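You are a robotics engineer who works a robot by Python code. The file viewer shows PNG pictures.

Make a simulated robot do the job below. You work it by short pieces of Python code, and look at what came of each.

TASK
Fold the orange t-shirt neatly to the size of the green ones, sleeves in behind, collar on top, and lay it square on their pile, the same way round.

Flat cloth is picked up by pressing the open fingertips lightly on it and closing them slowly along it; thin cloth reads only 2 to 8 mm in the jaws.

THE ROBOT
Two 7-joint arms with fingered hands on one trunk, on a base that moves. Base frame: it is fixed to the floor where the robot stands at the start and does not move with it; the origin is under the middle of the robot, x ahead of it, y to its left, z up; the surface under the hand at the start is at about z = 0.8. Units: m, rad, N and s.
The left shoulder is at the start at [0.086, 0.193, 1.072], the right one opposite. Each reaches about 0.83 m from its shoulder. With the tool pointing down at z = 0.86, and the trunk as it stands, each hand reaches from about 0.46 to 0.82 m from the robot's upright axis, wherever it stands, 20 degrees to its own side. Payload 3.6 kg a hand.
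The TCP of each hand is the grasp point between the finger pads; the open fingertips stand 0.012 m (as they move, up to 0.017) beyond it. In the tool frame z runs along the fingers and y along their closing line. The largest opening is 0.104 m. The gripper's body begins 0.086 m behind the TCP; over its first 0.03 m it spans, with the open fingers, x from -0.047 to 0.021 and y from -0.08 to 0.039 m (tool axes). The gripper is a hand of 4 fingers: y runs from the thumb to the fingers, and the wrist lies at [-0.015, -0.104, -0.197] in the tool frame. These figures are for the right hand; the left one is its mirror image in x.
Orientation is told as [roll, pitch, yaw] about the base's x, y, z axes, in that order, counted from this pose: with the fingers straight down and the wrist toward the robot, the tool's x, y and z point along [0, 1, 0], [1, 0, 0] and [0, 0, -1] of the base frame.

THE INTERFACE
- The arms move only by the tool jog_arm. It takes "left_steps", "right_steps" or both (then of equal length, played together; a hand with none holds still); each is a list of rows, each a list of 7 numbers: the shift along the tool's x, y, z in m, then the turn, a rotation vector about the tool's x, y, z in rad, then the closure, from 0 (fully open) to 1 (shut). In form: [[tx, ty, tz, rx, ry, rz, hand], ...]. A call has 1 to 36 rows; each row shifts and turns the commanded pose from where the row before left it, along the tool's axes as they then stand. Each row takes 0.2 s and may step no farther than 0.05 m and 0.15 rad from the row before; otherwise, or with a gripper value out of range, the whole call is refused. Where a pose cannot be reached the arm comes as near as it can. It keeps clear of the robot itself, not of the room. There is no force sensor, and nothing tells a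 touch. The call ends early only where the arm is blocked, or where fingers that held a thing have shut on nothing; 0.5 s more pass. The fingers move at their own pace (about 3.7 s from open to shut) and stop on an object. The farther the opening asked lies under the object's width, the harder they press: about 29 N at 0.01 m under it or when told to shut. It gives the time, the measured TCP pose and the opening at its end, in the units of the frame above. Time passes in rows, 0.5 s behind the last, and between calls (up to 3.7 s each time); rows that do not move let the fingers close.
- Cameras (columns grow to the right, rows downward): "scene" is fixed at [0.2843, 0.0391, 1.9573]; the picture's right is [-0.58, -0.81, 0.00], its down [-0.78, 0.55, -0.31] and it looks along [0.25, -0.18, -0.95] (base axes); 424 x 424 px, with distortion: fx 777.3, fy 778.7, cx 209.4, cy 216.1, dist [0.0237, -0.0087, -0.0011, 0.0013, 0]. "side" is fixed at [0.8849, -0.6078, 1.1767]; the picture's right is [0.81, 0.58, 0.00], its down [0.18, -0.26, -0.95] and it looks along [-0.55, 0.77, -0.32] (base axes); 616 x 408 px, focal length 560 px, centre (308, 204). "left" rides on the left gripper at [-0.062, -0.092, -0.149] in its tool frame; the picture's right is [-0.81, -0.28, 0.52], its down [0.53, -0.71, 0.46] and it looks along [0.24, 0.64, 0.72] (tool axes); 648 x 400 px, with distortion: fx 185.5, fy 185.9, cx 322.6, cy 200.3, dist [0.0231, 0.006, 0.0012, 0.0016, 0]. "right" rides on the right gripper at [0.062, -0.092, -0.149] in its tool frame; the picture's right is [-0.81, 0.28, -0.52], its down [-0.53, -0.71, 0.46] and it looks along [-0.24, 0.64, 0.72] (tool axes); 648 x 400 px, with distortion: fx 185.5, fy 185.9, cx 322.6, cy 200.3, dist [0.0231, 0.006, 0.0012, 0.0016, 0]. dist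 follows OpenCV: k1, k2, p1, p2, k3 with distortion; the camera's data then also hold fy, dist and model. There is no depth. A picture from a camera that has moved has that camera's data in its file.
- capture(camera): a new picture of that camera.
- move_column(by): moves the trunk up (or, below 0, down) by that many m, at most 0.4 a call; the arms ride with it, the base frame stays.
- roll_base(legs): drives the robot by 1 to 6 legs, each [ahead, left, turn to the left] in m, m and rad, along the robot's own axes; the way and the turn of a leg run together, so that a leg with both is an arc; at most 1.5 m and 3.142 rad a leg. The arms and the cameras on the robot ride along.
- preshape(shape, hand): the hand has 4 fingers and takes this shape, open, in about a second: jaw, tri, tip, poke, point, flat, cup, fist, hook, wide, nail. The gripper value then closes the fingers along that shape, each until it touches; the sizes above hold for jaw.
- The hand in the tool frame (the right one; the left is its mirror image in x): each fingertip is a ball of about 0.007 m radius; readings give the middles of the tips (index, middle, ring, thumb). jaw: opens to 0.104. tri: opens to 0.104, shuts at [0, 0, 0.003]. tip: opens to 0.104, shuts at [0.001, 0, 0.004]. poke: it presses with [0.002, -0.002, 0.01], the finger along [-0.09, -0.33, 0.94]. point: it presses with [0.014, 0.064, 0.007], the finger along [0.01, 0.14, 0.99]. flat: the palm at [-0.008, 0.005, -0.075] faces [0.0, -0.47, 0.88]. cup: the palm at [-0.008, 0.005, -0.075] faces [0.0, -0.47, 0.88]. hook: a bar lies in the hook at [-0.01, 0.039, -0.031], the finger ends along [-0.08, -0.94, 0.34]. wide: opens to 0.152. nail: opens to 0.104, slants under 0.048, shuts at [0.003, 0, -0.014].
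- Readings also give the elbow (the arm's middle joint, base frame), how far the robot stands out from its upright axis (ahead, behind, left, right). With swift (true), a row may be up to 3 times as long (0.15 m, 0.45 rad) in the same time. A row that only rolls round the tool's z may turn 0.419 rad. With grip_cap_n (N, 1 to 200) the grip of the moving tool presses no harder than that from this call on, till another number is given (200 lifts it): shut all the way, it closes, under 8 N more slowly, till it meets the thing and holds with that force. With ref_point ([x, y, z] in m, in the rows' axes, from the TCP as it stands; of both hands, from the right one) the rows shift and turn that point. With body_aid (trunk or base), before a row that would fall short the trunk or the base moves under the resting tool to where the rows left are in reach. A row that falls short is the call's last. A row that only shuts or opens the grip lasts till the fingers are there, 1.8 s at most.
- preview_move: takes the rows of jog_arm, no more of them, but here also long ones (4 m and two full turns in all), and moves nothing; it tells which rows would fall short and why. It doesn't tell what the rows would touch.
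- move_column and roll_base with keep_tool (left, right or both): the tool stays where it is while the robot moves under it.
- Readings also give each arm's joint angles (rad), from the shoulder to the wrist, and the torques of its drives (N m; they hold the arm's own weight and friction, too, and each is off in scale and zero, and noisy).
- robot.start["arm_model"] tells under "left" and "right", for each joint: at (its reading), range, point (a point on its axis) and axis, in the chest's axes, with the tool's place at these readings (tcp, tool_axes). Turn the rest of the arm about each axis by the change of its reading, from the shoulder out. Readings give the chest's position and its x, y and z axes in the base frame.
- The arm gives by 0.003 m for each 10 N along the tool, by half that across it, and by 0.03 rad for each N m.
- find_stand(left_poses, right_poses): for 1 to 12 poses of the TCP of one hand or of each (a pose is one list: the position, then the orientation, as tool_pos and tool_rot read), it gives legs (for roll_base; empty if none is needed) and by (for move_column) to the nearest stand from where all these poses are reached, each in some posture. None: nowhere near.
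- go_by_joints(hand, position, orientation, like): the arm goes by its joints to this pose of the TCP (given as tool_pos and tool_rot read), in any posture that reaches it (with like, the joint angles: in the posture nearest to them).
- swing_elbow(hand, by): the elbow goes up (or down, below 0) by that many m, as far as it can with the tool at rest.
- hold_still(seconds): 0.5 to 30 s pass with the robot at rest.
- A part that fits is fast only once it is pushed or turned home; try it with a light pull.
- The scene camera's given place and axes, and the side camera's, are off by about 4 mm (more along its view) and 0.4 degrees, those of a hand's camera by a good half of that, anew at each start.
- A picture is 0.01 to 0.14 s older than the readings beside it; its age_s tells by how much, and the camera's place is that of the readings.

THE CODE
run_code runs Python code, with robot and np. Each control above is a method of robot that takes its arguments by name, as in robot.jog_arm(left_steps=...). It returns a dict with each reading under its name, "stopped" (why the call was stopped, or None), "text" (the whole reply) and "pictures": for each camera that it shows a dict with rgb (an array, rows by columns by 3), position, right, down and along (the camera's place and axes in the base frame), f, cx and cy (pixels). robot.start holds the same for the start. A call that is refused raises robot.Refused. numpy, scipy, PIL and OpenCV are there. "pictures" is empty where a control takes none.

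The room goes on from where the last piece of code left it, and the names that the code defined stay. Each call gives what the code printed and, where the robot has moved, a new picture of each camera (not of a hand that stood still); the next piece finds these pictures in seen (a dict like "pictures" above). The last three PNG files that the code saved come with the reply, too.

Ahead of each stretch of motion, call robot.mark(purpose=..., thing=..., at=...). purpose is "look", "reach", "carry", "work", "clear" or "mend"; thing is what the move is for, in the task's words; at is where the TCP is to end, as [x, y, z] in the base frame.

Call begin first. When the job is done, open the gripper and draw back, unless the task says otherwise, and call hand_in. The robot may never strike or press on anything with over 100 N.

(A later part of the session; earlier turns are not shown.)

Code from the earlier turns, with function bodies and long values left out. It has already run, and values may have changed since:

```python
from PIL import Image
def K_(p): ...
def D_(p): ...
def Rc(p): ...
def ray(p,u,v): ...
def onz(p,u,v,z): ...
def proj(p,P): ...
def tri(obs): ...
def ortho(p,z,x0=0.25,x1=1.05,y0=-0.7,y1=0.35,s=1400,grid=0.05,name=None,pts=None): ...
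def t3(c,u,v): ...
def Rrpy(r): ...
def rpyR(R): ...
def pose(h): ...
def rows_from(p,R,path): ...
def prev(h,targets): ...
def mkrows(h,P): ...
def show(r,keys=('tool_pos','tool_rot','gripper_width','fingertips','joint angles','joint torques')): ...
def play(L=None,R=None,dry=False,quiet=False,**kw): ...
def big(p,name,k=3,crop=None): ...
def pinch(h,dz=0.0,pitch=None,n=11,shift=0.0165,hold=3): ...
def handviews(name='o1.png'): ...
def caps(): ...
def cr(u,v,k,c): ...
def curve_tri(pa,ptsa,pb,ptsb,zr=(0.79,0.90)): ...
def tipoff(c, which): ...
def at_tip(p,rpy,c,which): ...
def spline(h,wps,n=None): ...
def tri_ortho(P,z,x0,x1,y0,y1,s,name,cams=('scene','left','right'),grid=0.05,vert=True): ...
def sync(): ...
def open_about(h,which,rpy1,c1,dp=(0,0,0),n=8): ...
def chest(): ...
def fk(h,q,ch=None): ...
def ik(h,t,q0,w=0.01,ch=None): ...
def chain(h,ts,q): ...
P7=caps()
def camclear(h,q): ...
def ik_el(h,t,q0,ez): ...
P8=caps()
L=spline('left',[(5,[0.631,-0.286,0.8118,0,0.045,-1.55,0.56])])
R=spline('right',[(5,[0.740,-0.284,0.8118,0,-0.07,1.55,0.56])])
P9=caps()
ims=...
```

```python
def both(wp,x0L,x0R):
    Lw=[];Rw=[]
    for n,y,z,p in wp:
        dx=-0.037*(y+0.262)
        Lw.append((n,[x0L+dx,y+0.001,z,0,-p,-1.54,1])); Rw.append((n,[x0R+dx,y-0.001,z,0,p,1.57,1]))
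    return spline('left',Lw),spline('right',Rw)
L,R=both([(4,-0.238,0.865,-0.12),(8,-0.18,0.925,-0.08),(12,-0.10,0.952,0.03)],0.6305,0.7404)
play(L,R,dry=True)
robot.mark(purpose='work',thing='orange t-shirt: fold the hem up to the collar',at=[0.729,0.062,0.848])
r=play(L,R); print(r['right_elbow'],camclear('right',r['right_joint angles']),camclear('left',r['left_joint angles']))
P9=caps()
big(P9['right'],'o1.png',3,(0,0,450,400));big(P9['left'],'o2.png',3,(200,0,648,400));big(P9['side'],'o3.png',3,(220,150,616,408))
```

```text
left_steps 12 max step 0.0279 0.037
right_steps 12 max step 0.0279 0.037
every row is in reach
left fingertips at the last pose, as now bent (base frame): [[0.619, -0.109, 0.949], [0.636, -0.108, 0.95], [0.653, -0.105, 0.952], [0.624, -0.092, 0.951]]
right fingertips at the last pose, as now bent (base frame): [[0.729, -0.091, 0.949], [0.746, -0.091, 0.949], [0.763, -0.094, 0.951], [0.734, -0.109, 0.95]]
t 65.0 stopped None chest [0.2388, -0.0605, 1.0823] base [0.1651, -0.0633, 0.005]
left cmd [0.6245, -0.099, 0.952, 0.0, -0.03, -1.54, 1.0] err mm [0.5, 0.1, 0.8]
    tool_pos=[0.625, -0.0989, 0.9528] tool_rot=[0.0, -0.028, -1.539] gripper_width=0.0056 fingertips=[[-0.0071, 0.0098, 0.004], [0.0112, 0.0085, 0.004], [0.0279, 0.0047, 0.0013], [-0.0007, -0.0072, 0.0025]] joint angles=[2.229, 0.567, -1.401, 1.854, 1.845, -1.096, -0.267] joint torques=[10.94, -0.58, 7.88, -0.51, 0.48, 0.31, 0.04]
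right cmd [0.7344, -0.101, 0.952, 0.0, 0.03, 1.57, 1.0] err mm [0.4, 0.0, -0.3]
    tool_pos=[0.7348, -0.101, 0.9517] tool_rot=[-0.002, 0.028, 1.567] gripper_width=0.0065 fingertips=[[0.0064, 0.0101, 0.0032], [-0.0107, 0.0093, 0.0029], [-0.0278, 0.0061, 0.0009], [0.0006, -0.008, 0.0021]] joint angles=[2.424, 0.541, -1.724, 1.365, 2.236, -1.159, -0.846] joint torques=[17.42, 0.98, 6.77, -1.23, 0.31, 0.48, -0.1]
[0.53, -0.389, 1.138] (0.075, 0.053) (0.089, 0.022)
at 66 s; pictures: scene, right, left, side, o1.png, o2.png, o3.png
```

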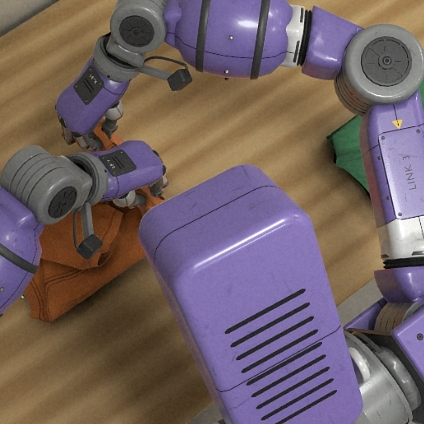

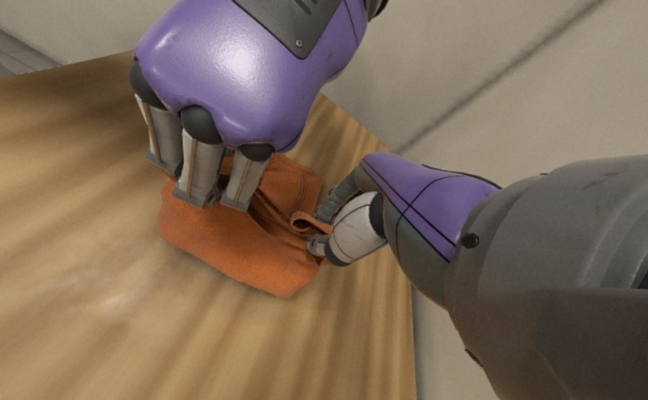

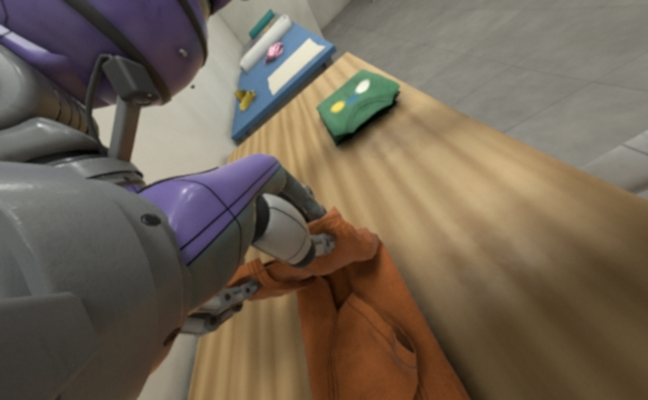

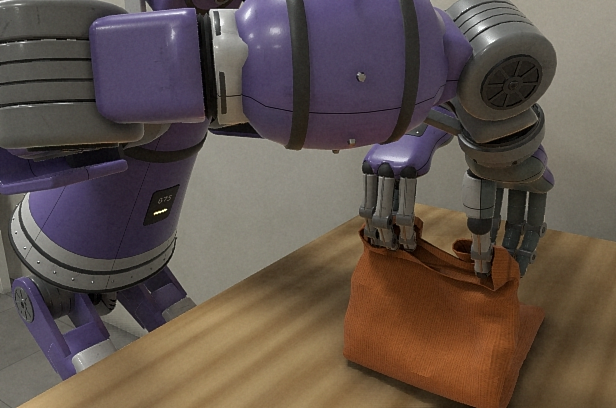

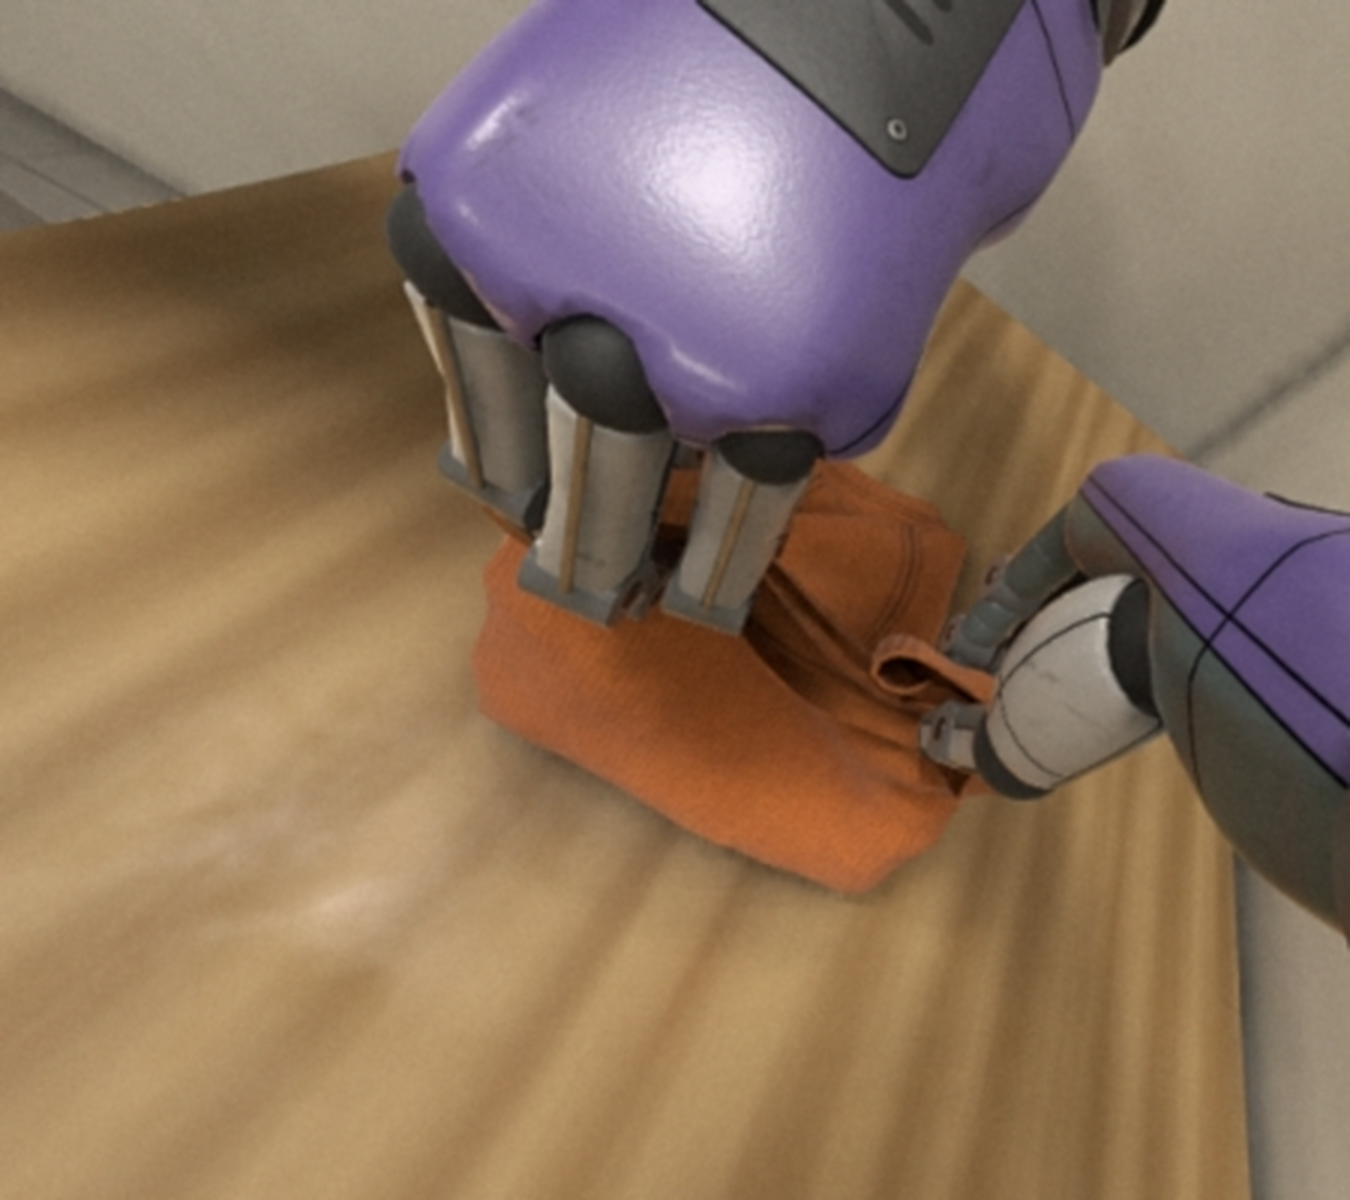

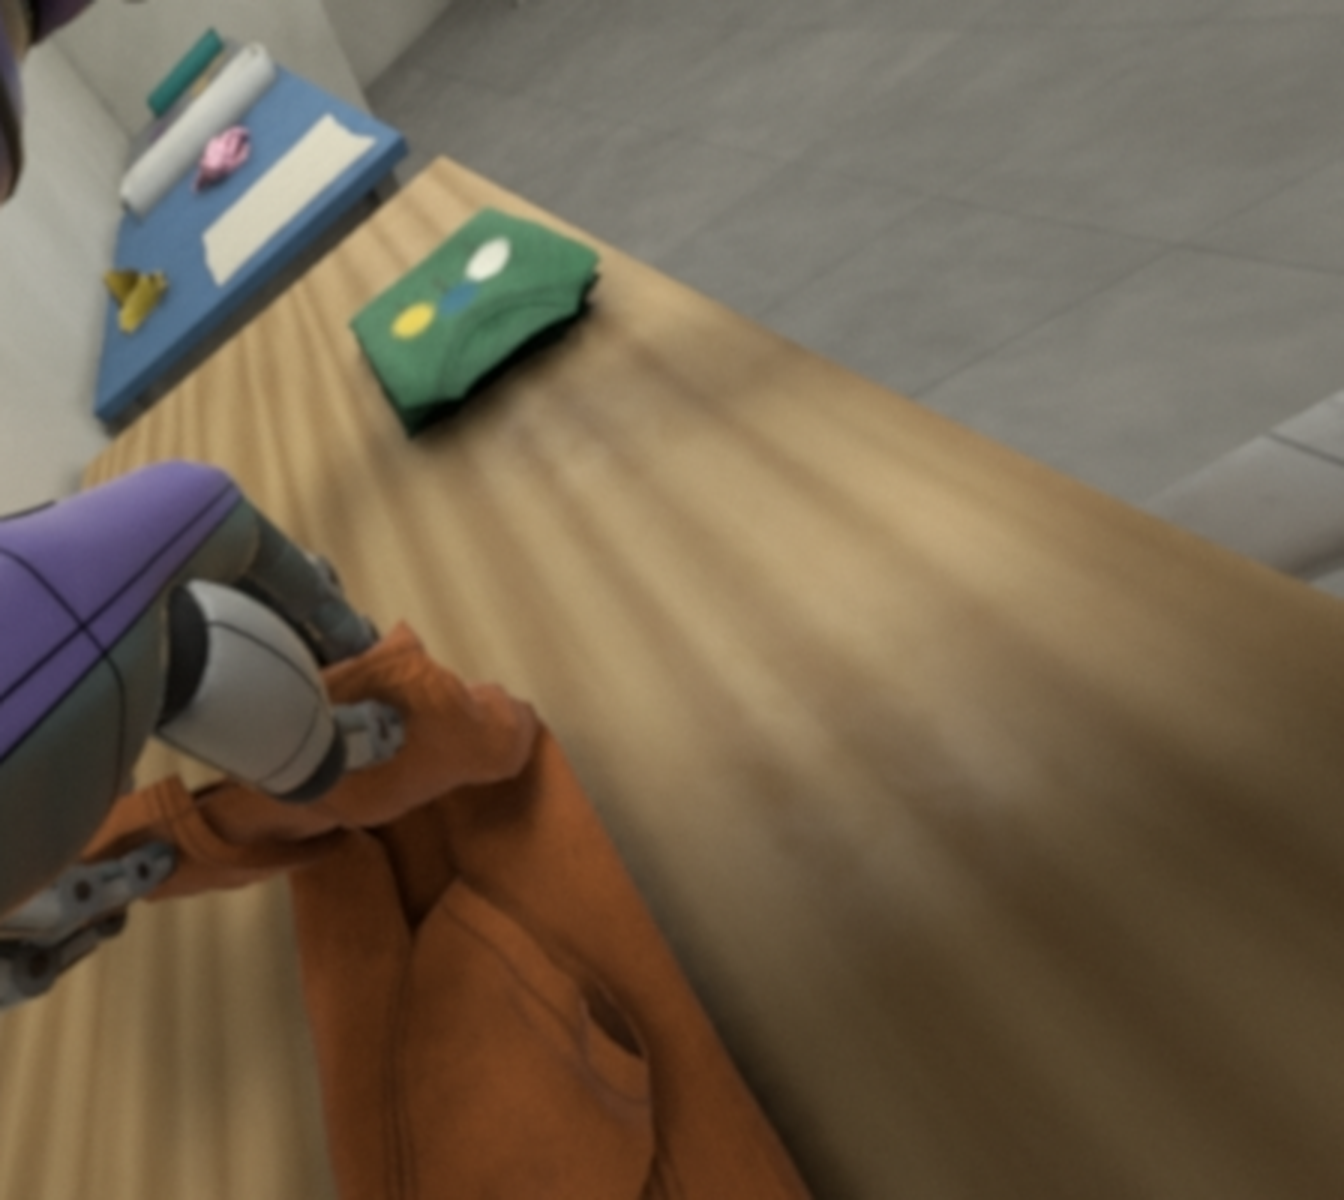

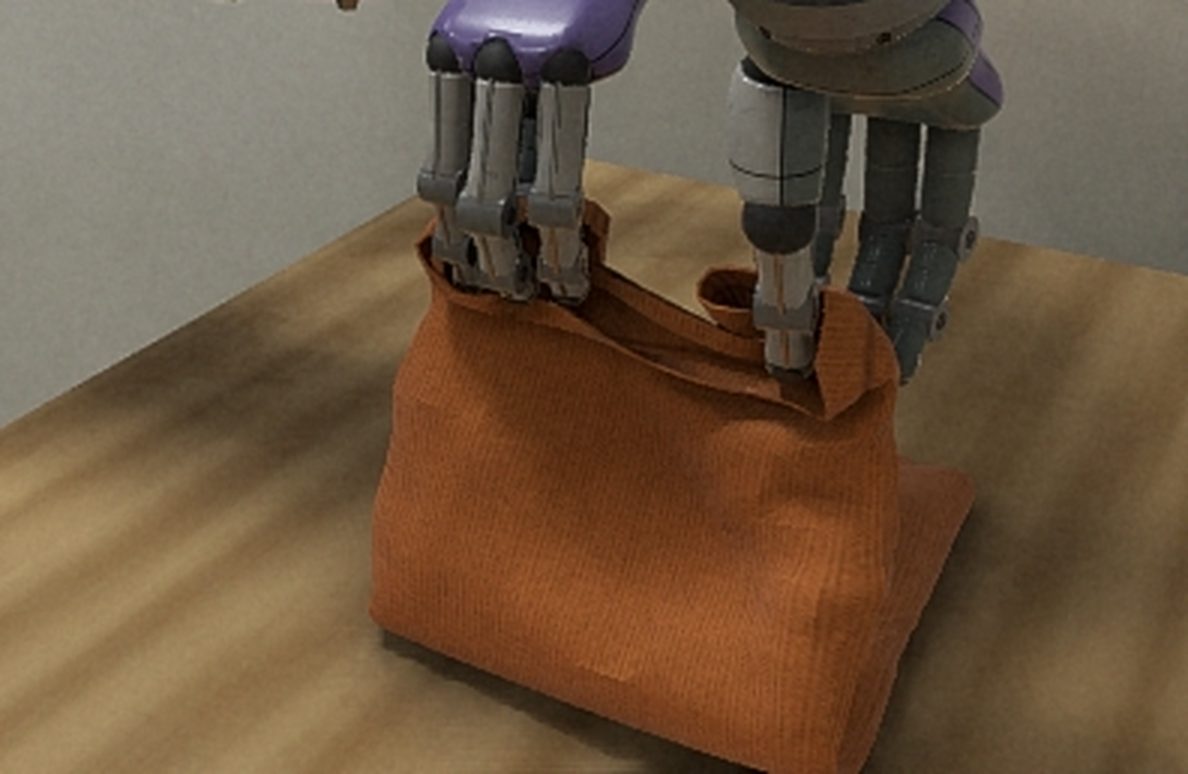

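```python
L,R=both([(4,-0.035,0.937,0.12),(8,0.025,0.898,0.24),(13,0.060,0.852,0.32)],0.6305,0.7404)
play(L,R,dry=True)
```

```text
left_steps 13 max step 0.0219 0.033
right_steps 13 max step 0.0219 0.033
every row is in reach
left fingertips at the last pose, as now bent (base frame): [[0.612, 0.05, 0.852], [0.63, 0.051, 0.852], [0.647, 0.057, 0.853], [0.618, 0.067, 0.849]]
right fingertips at the last pose, as now bent (base frame): [[0.722, 0.066, 0.845], [0.74, 0.066, 0.845], [0.757, 0.063, 0.85], [0.727, 0.05, 0.853]]
at 66 s; pictures: scene, side
```

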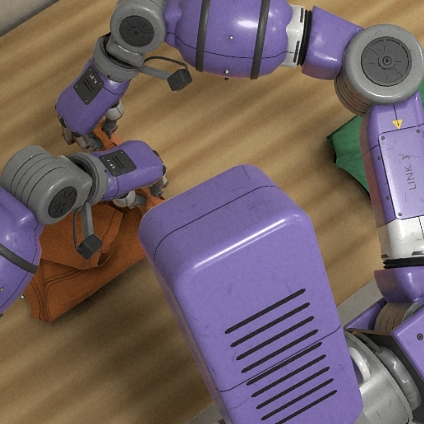

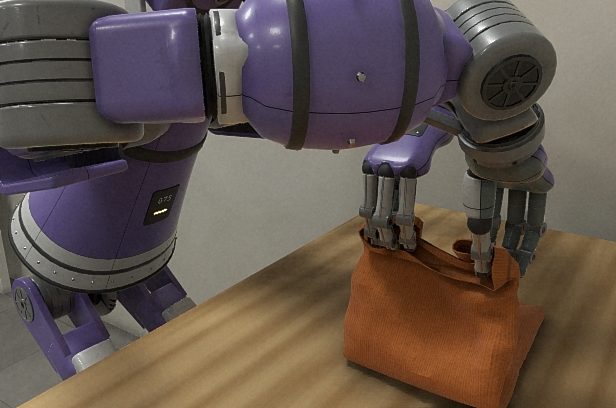

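```python
r=play(L,R)
P10=caps()
tri_ortho(P10,0.815,0.55,0.82,-0.16,0.18,2200,'o1.png',cams=('scene','left','right'),grid=0.02,vert=False)
big(P10['side'],'o2.png',5,(330,200,616,408));big(P10['left'],'o3.png',4,(200,120,520,400))
```

```text
t 69.0 stopped None chest [0.2389, -0.0604, 1.0823] base [0.1652, -0.0633, 0.005]
left cmd [0.6186, 0.061, 0.852, 0.0, -0.32, -1.54, 1.0] err mm [0.4, 0.1, 0.4]
    tool_pos=[0.619, 0.0611, 0.8524] tool_rot=[-0.005, -0.319, -1.538] gripper_width=0.0053 fingertips=[[-0.0073, 0.0106, 0.004], [0.0112, 0.0085, 0.004], [0.0279, 0.0047, 0.0013], [-0.0014, -0.006, 0.0019]] joint angles=[1.749, 1.129, -1.262, 1.929, 2.175, -0.935, -1.042] joint torques=[7.63, 1.88, 6.49, 0.93, 0.94, 0.14, 0.2]
right cmd [0.7285, 0.059, 0.852, 0.0, 0.32, 1.57, 1.0] err mm [0.4, -0.5, 0.2]
    tool_pos=[0.7289, 0.0585, 0.8522] tool_rot=[0.0, 0.319, 1.566] gripper_width=0.004 fingertips=[[0.007, 0.0087, 0.0038], [-0.0113, 0.0081, 0.0028], [-0.0276, 0.004, 0.0001], [0.0023, -0.0093, 0.0016]] joint angles=[2.29, -0.066, -1.806, 0.955, 2.002, -1.175, -0.623] joint torques=[18.16, 2.13, 5.21, -1.29, 0.12, 0.29, -0.03]
at 71 s; pictures: scene, right, left, side, o2.png, o3.png
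```

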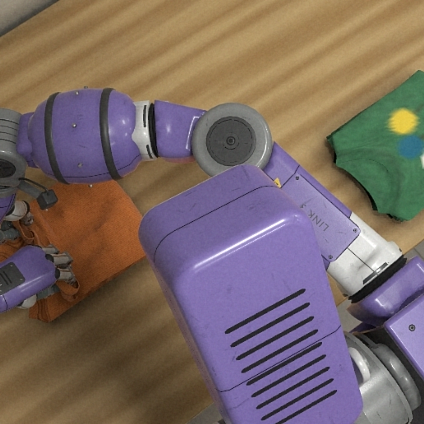

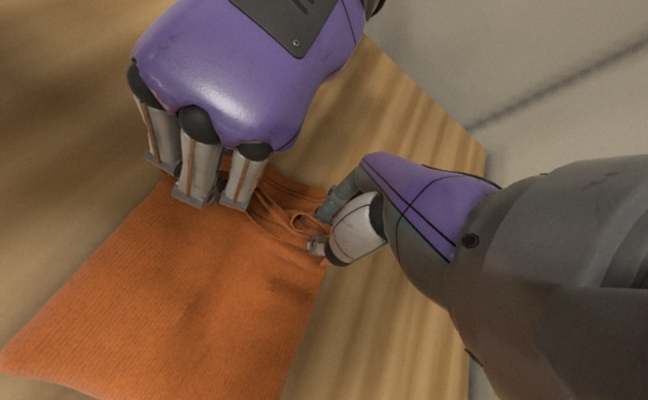

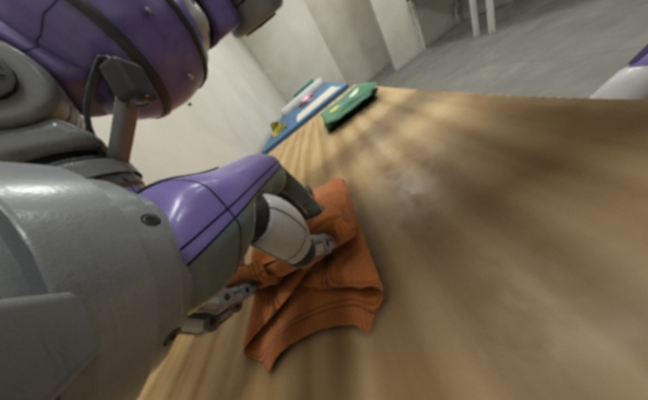

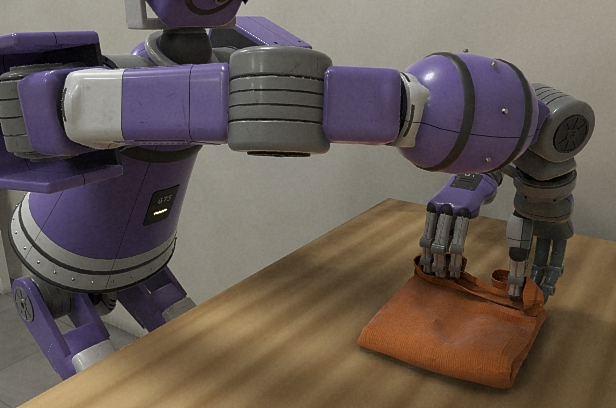

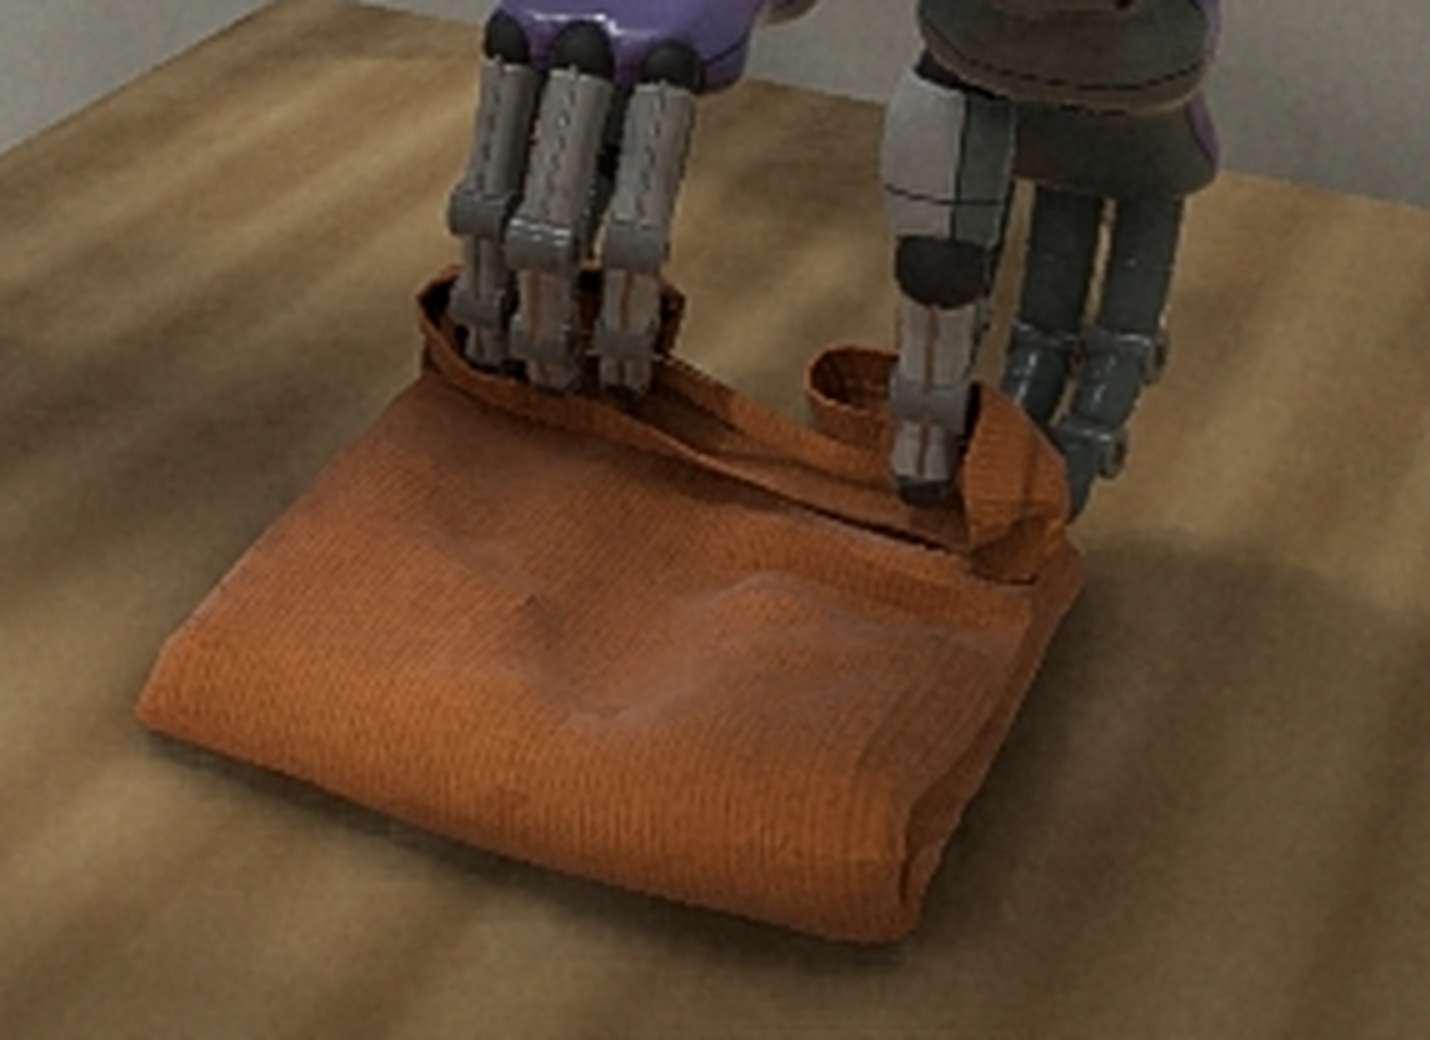

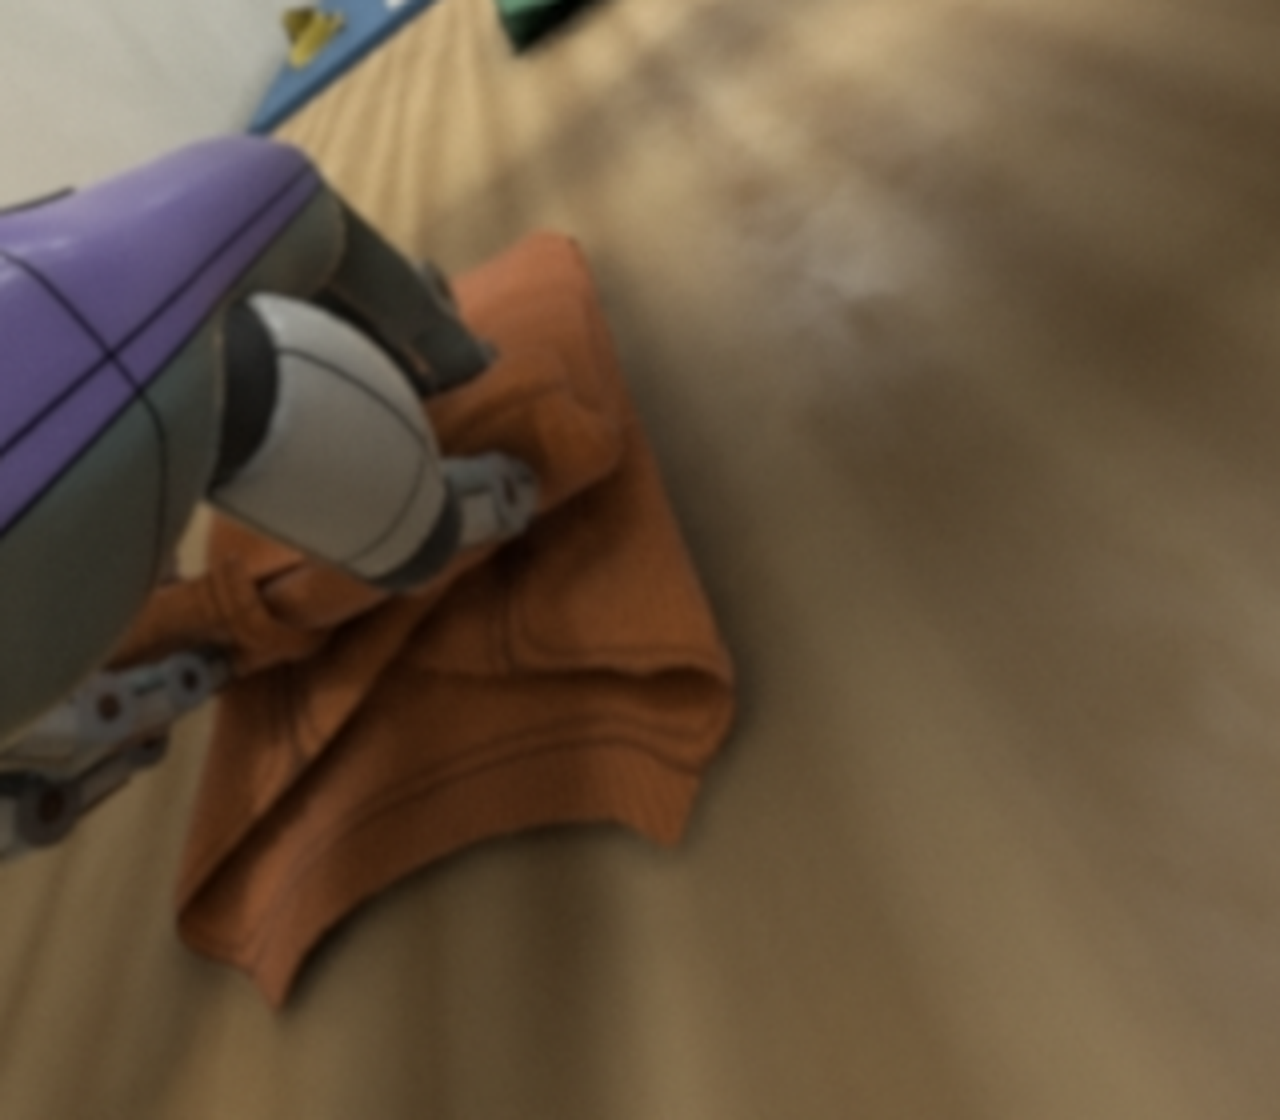

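```python
tri_ortho(P10,0.815,0.55,0.82,-0.16,0.18,2000,'m1.png',cams=('scene','side'),grid=0.02,vert=False)
tri_ortho(P10,0.815,0.55,0.82,-0.16,0.18,2000,'m2.png',cams=('left','right'),grid=0.02,vert=False)
print('tips',[onz(P10['left'],*cr(u,v,4,(200,120)),0.804).round(4) for u,v in [(678,845),(280,1010),(510,830)]])
print('corner near',tri([(P10['side'],*cr(137,712,5,(330,200))),(P10['right'],0,364)]))
```

```text
tips [array([0.6163, 0.1272, 0.804 ]), array([0.7218, 0.1291, 0.804 ]), array([0.6552, 0.1132, 0.804 ])]
corner near (array([ 0.59061728, -0.09811177,  0.80760102]), [0.0, 0.0])
at 71 s; pictures: m1.png, m2.png
```

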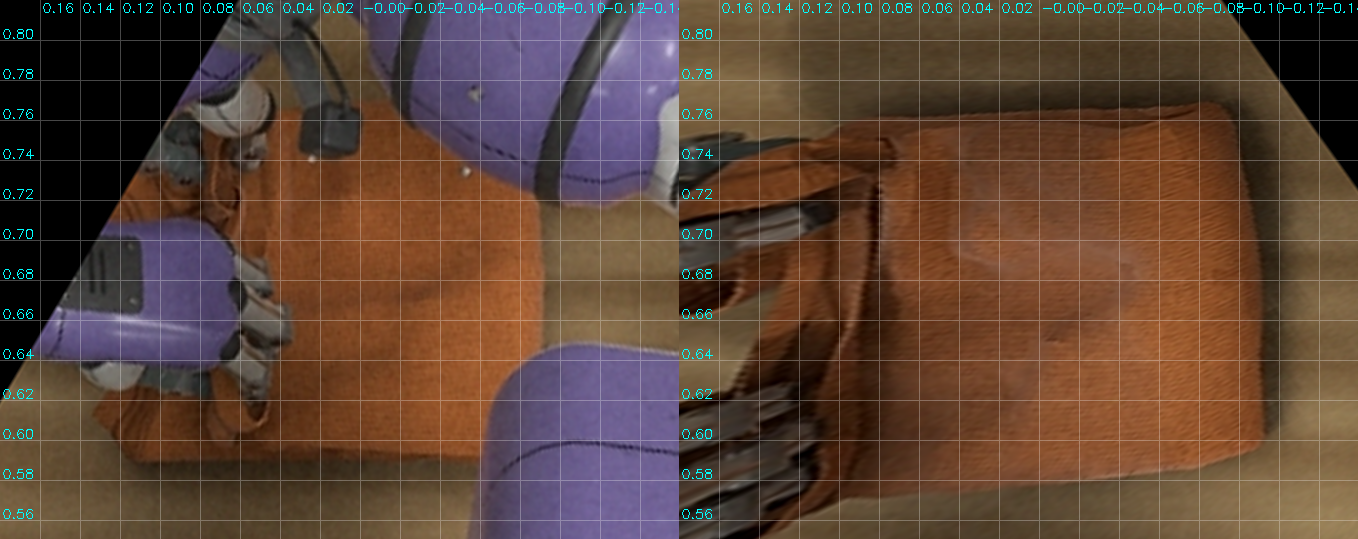

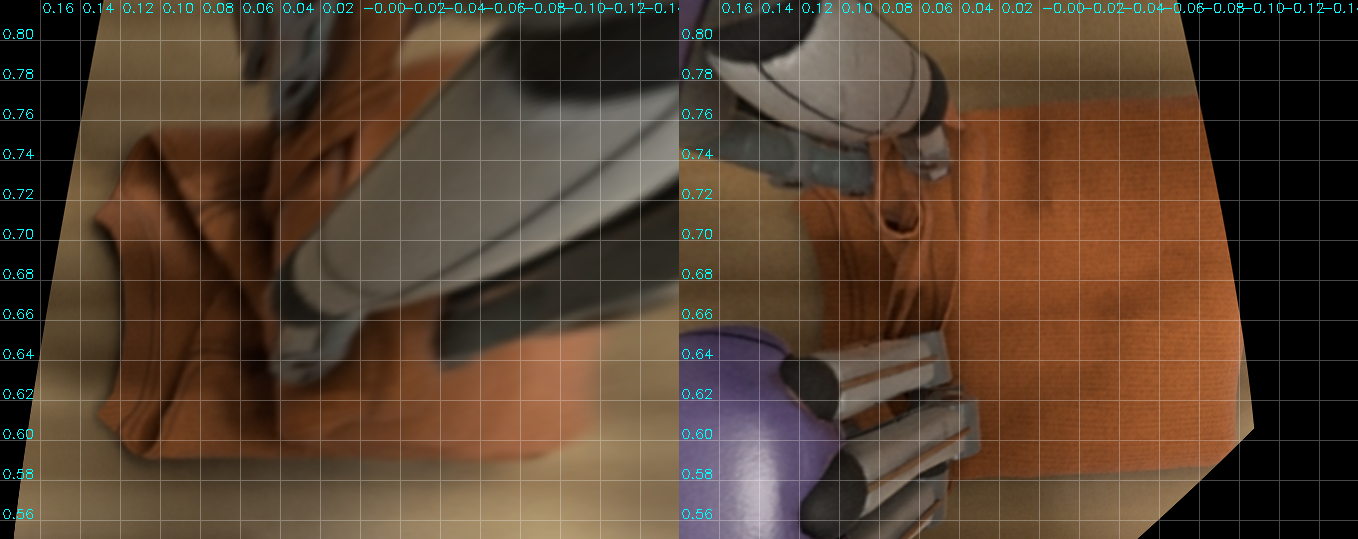

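```python
L=open_about('left','f',[0,0.12,-1.54],0.5,dp=(0,0.008,-0.002),n=10)
R=open_about('right','thumb',[0,-0.12,1.57],0.5,dp=(0,0.008,-0.004),n=10)
play(L,R,dry=True)
robot.mark(purpose='work',thing='orange t-shirt: let the hem down flat',at=[0.728,0.13,0.85])
r=play(L,R)
P10=caps()
big(P10['right'],'m1.png',4,(100,100,420,400));big(P10['side'],'m2.png',5,(330,200,616,408));big(P10['left'],'m3.png',4,(200,120,520,400))
```

```text
left_steps 10 max step 0.0037 0.053
right_steps 10 max step 0.0037 0.053
every row is in reach
left fingertips at the last pose, as now bent (base frame): [[0.611, 0.083, 0.852], [0.629, 0.085, 0.852], [0.646, 0.089, 0.856], [0.617, 0.099, 0.856]]
right fingertips at the last pose, as now bent (base frame): [[0.722, 0.101, 0.852], [0.74, 0.1, 0.852], [0.757, 0.095, 0.855], [0.727, 0.083, 0.851]]
t 73.4 stopped None chest [0.2389, -0.0604, 1.0823] base [0.1652, -0.0633, 0.005]
left cmd [0.6178, 0.0934, 0.8565, 0.0, 0.12, -1.54, 0.5] err mm [0.2, -0.5, 0.8]
    tool_pos=[0.618, 0.0929, 0.8573] tool_rot=[-0.002, 0.119, -1.538] gripper_width=0.0499 fingertips=[[-0.0056, 0.0327, 0.0042], [0.011, 0.0321, 0.0044], [0.028, 0.0335, -0.0005], [0.0008, -0.0344, 0.0031]] joint angles=[2.007, 1.04, -1.391, 1.983, 1.826, -1.211, -0.653] joint torques=[8.57, 0.52, 7.85, 0.58, 0.53, 0.16, 0.07]
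right cmd [0.7285, 0.092, 0.8545, 0.0, -0.12, 1.57, 0.5] err mm [0.8, -0.3, 0.1]
    tool_pos=[0.7293, 0.0917, 0.8546] tool_rot=[0.002, -0.119, 1.567] gripper_width=0.0499 fingertips=[[0.006, 0.0325, 0.0036], [-0.0122, 0.033, 0.0033], [-0.0288, 0.0325, 0.0008], [0.0003, -0.033, 0.0021]] joint angles=[2.122, 0.131, -1.611, 1.147, 2.037, -0.888, -0.74] joint torques=[19.35, 0.11, 6.47, 1.06, 0.35, 0.52, 0.07]
at 73 s; pictures: scene, right, left, side, m1.png, m2.png, m3.png
```

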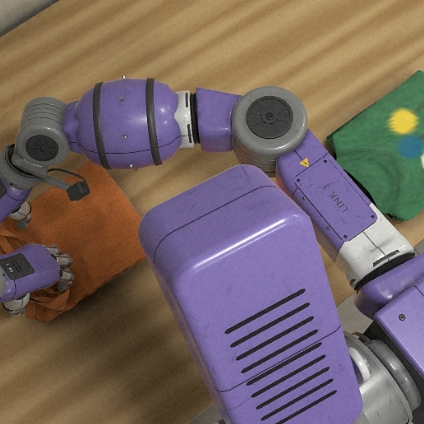

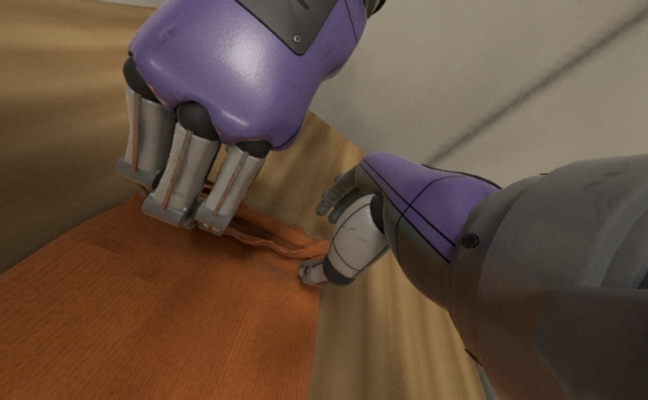

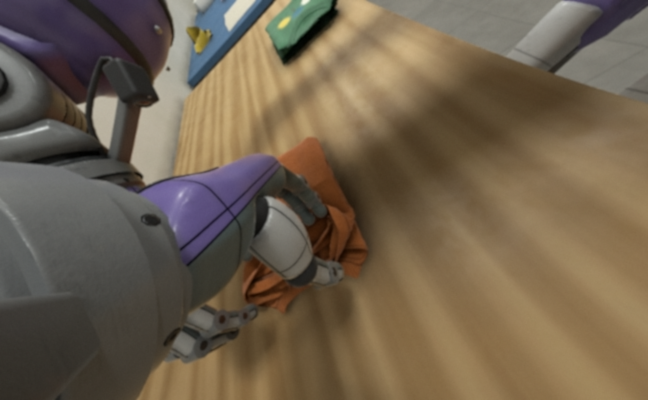

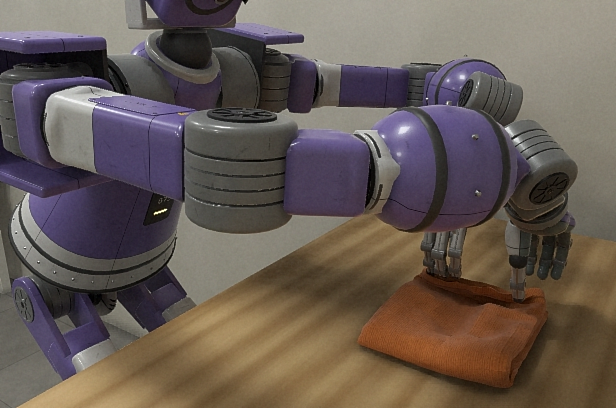

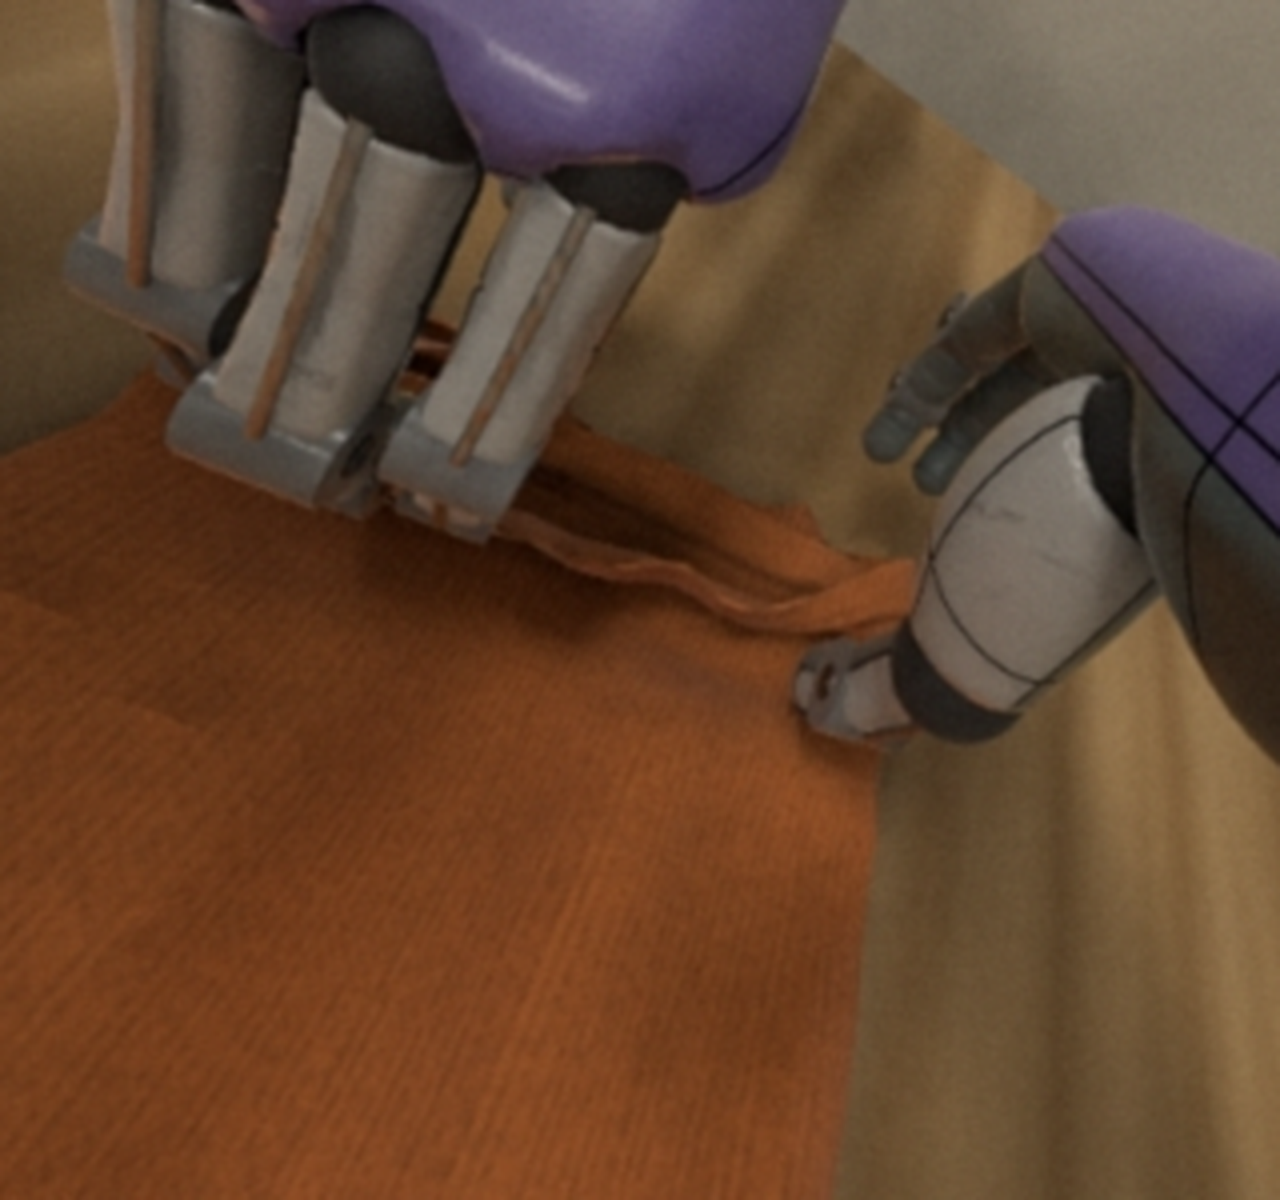

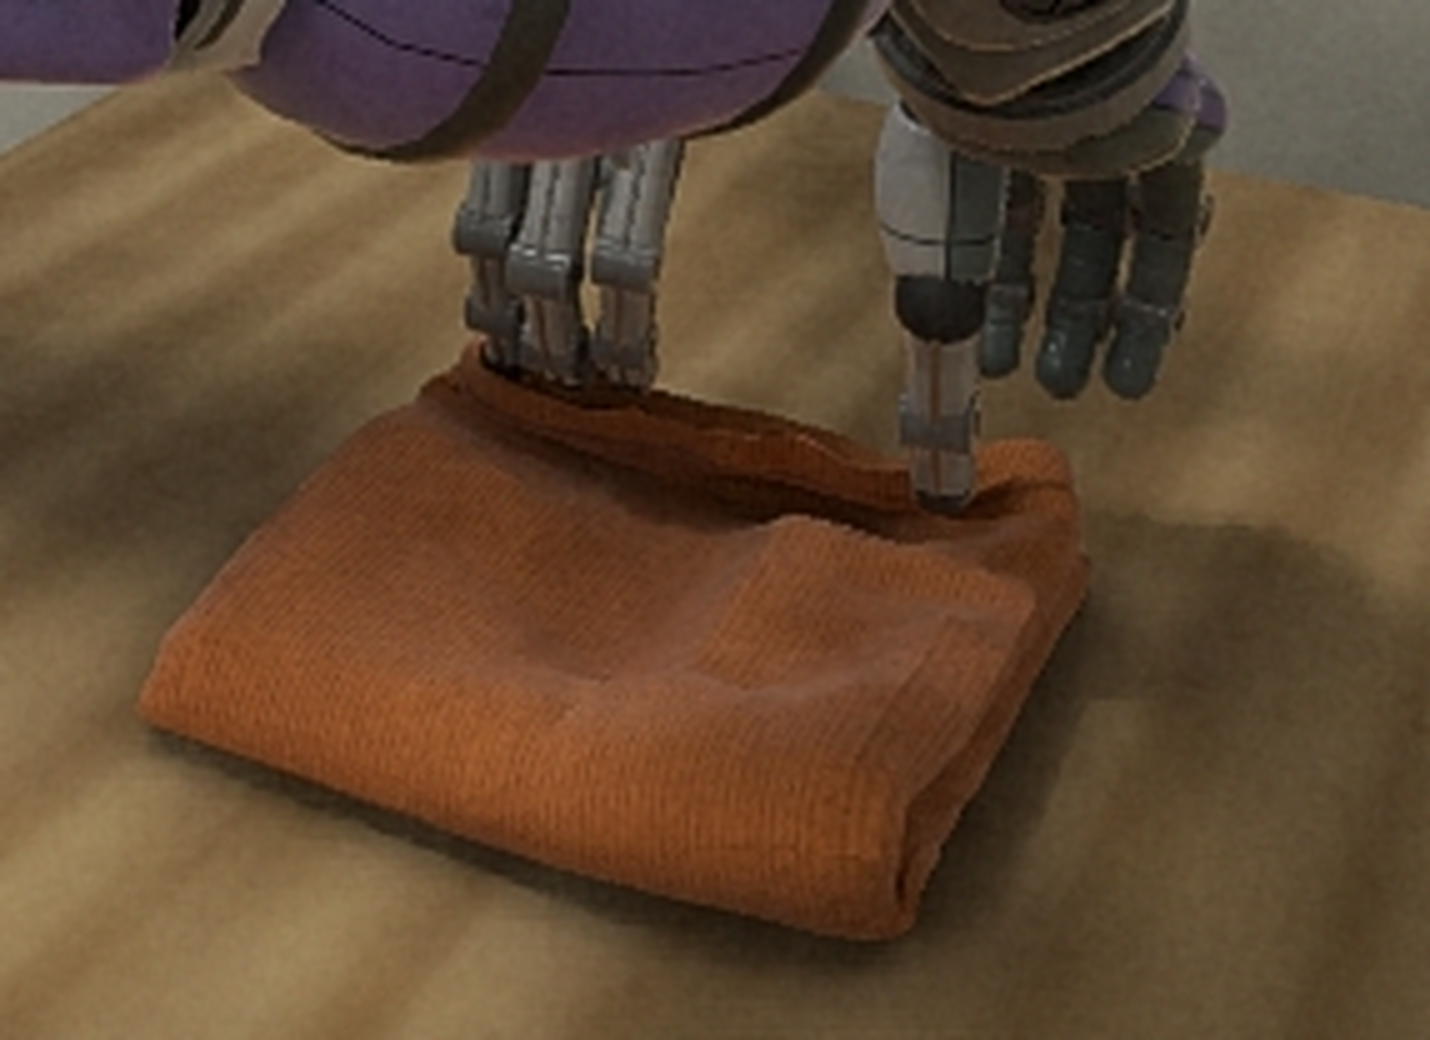

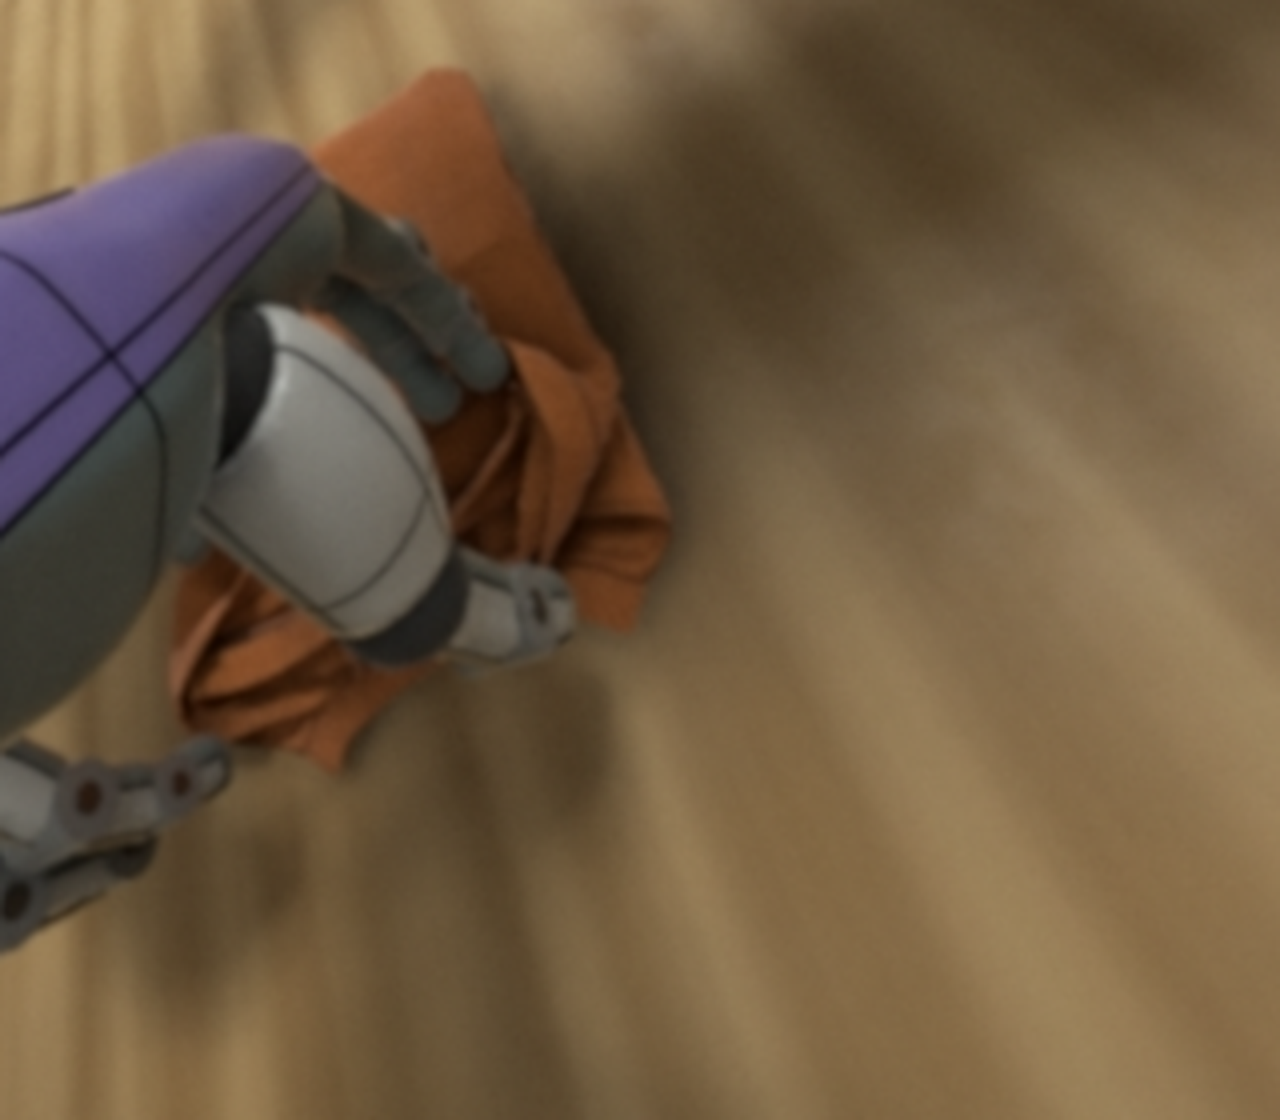

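```python
L=spline('left',[(3,at_tip([0.617,0.085,0.841],[0,0.2,-1.54],0.5,'f')),(6,at_tip([0.616,0.125,0.841],[0,0.2,-1.54],0.5,'f')),(11,[0.60,0.20,0.92,0,0.0,-1.45,0.5])])
R=spline('right',[(3,at_tip([0.728,0.082,0.838],[0,-0.25,1.57],0.5,'thumb')),(6,at_tip([0.727,0.118,0.838],[0,-0.3,1.57],0.5,'thumb')),(11,[0.72,0.12,0.92,0,-0.3,1.57,0.45])])
play(L,R,dry=True)
r=play(L,R)
P11=caps()
tri_ortho(P11,0.82,0.55,0.82,-0.16,0.18,2000,'m1.png',cams=('scene','right'),grid=0.02,vert=False);big(P11['side'],'m2.png',5,(330,200,616,408));big(P11['left'],'m3.png',5,(230,60,470,300))
```

```text
left_steps 11 max step 0.0231 0.065
right_steps 11 max step 0.0222 0.057
every row is in reach
left fingertips at the last pose, as now bent (base frame): [[0.598, 0.166, 0.917], [0.615, 0.168, 0.917], [0.632, 0.17, 0.921], [0.596, 0.234, 0.918]]
right fingertips at the last pose, as now bent (base frame): [[0.714, 0.152, 0.926], [0.732, 0.152, 0.926], [0.748, 0.151, 0.93], [0.72, 0.089, 0.907]]
t 76.1 stopped None chest [0.2391, -0.0604, 1.0812] base [0.1652, -0.0633, 0.005]
left cmd [0.6, 0.2, 0.92, 0.0, 0.0, -1.45, 0.5] err mm [0.3, -0.7, 0.9]
    tool_pos=[0.6003, 0.1993, 0.9209] tool_rot=[0.004, 0.002, -1.447] gripper_width=0.0502 fingertips=[[-0.0056, 0.0327, 0.0042], [0.011, 0.0321, 0.0044], [0.028, 0.0335, -0.0005], [0.0008, -0.0344, 0.0031]] joint angles=[2.018, 1.361, -1.241, 1.932, 2.1, -1.335, -0.894] joint torques=[6.35, 1.23, 7.43, 0.0, 0.75, 0.11, 0.13]
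right cmd [0.72, 0.12, 0.92, 0.0, -0.3, 1.57, 0.45] err mm [0.5, -0.6, 0.2]
    tool_pos=[0.7205, 0.1194, 0.9202] tool_rot=[0.002, -0.299, 1.571] gripper_width=0.0561 fingertips=[[0.006, 0.0355, 0.0036], [-0.0113, 0.0346, 0.004], [-0.0271, 0.0366, -0.0002], [0.0001, -0.0361, 0.002]] joint angles=[2.136, 0.162, -1.491, 1.218, 2.082, -0.84, -0.723] joint torques=[18.88, 0.09, 6.76, 0.53, 0.5, 0.48, -0.06]
at 76 s; pictures: scene, right, left, side, m1.png, m2.png, m3.png
```

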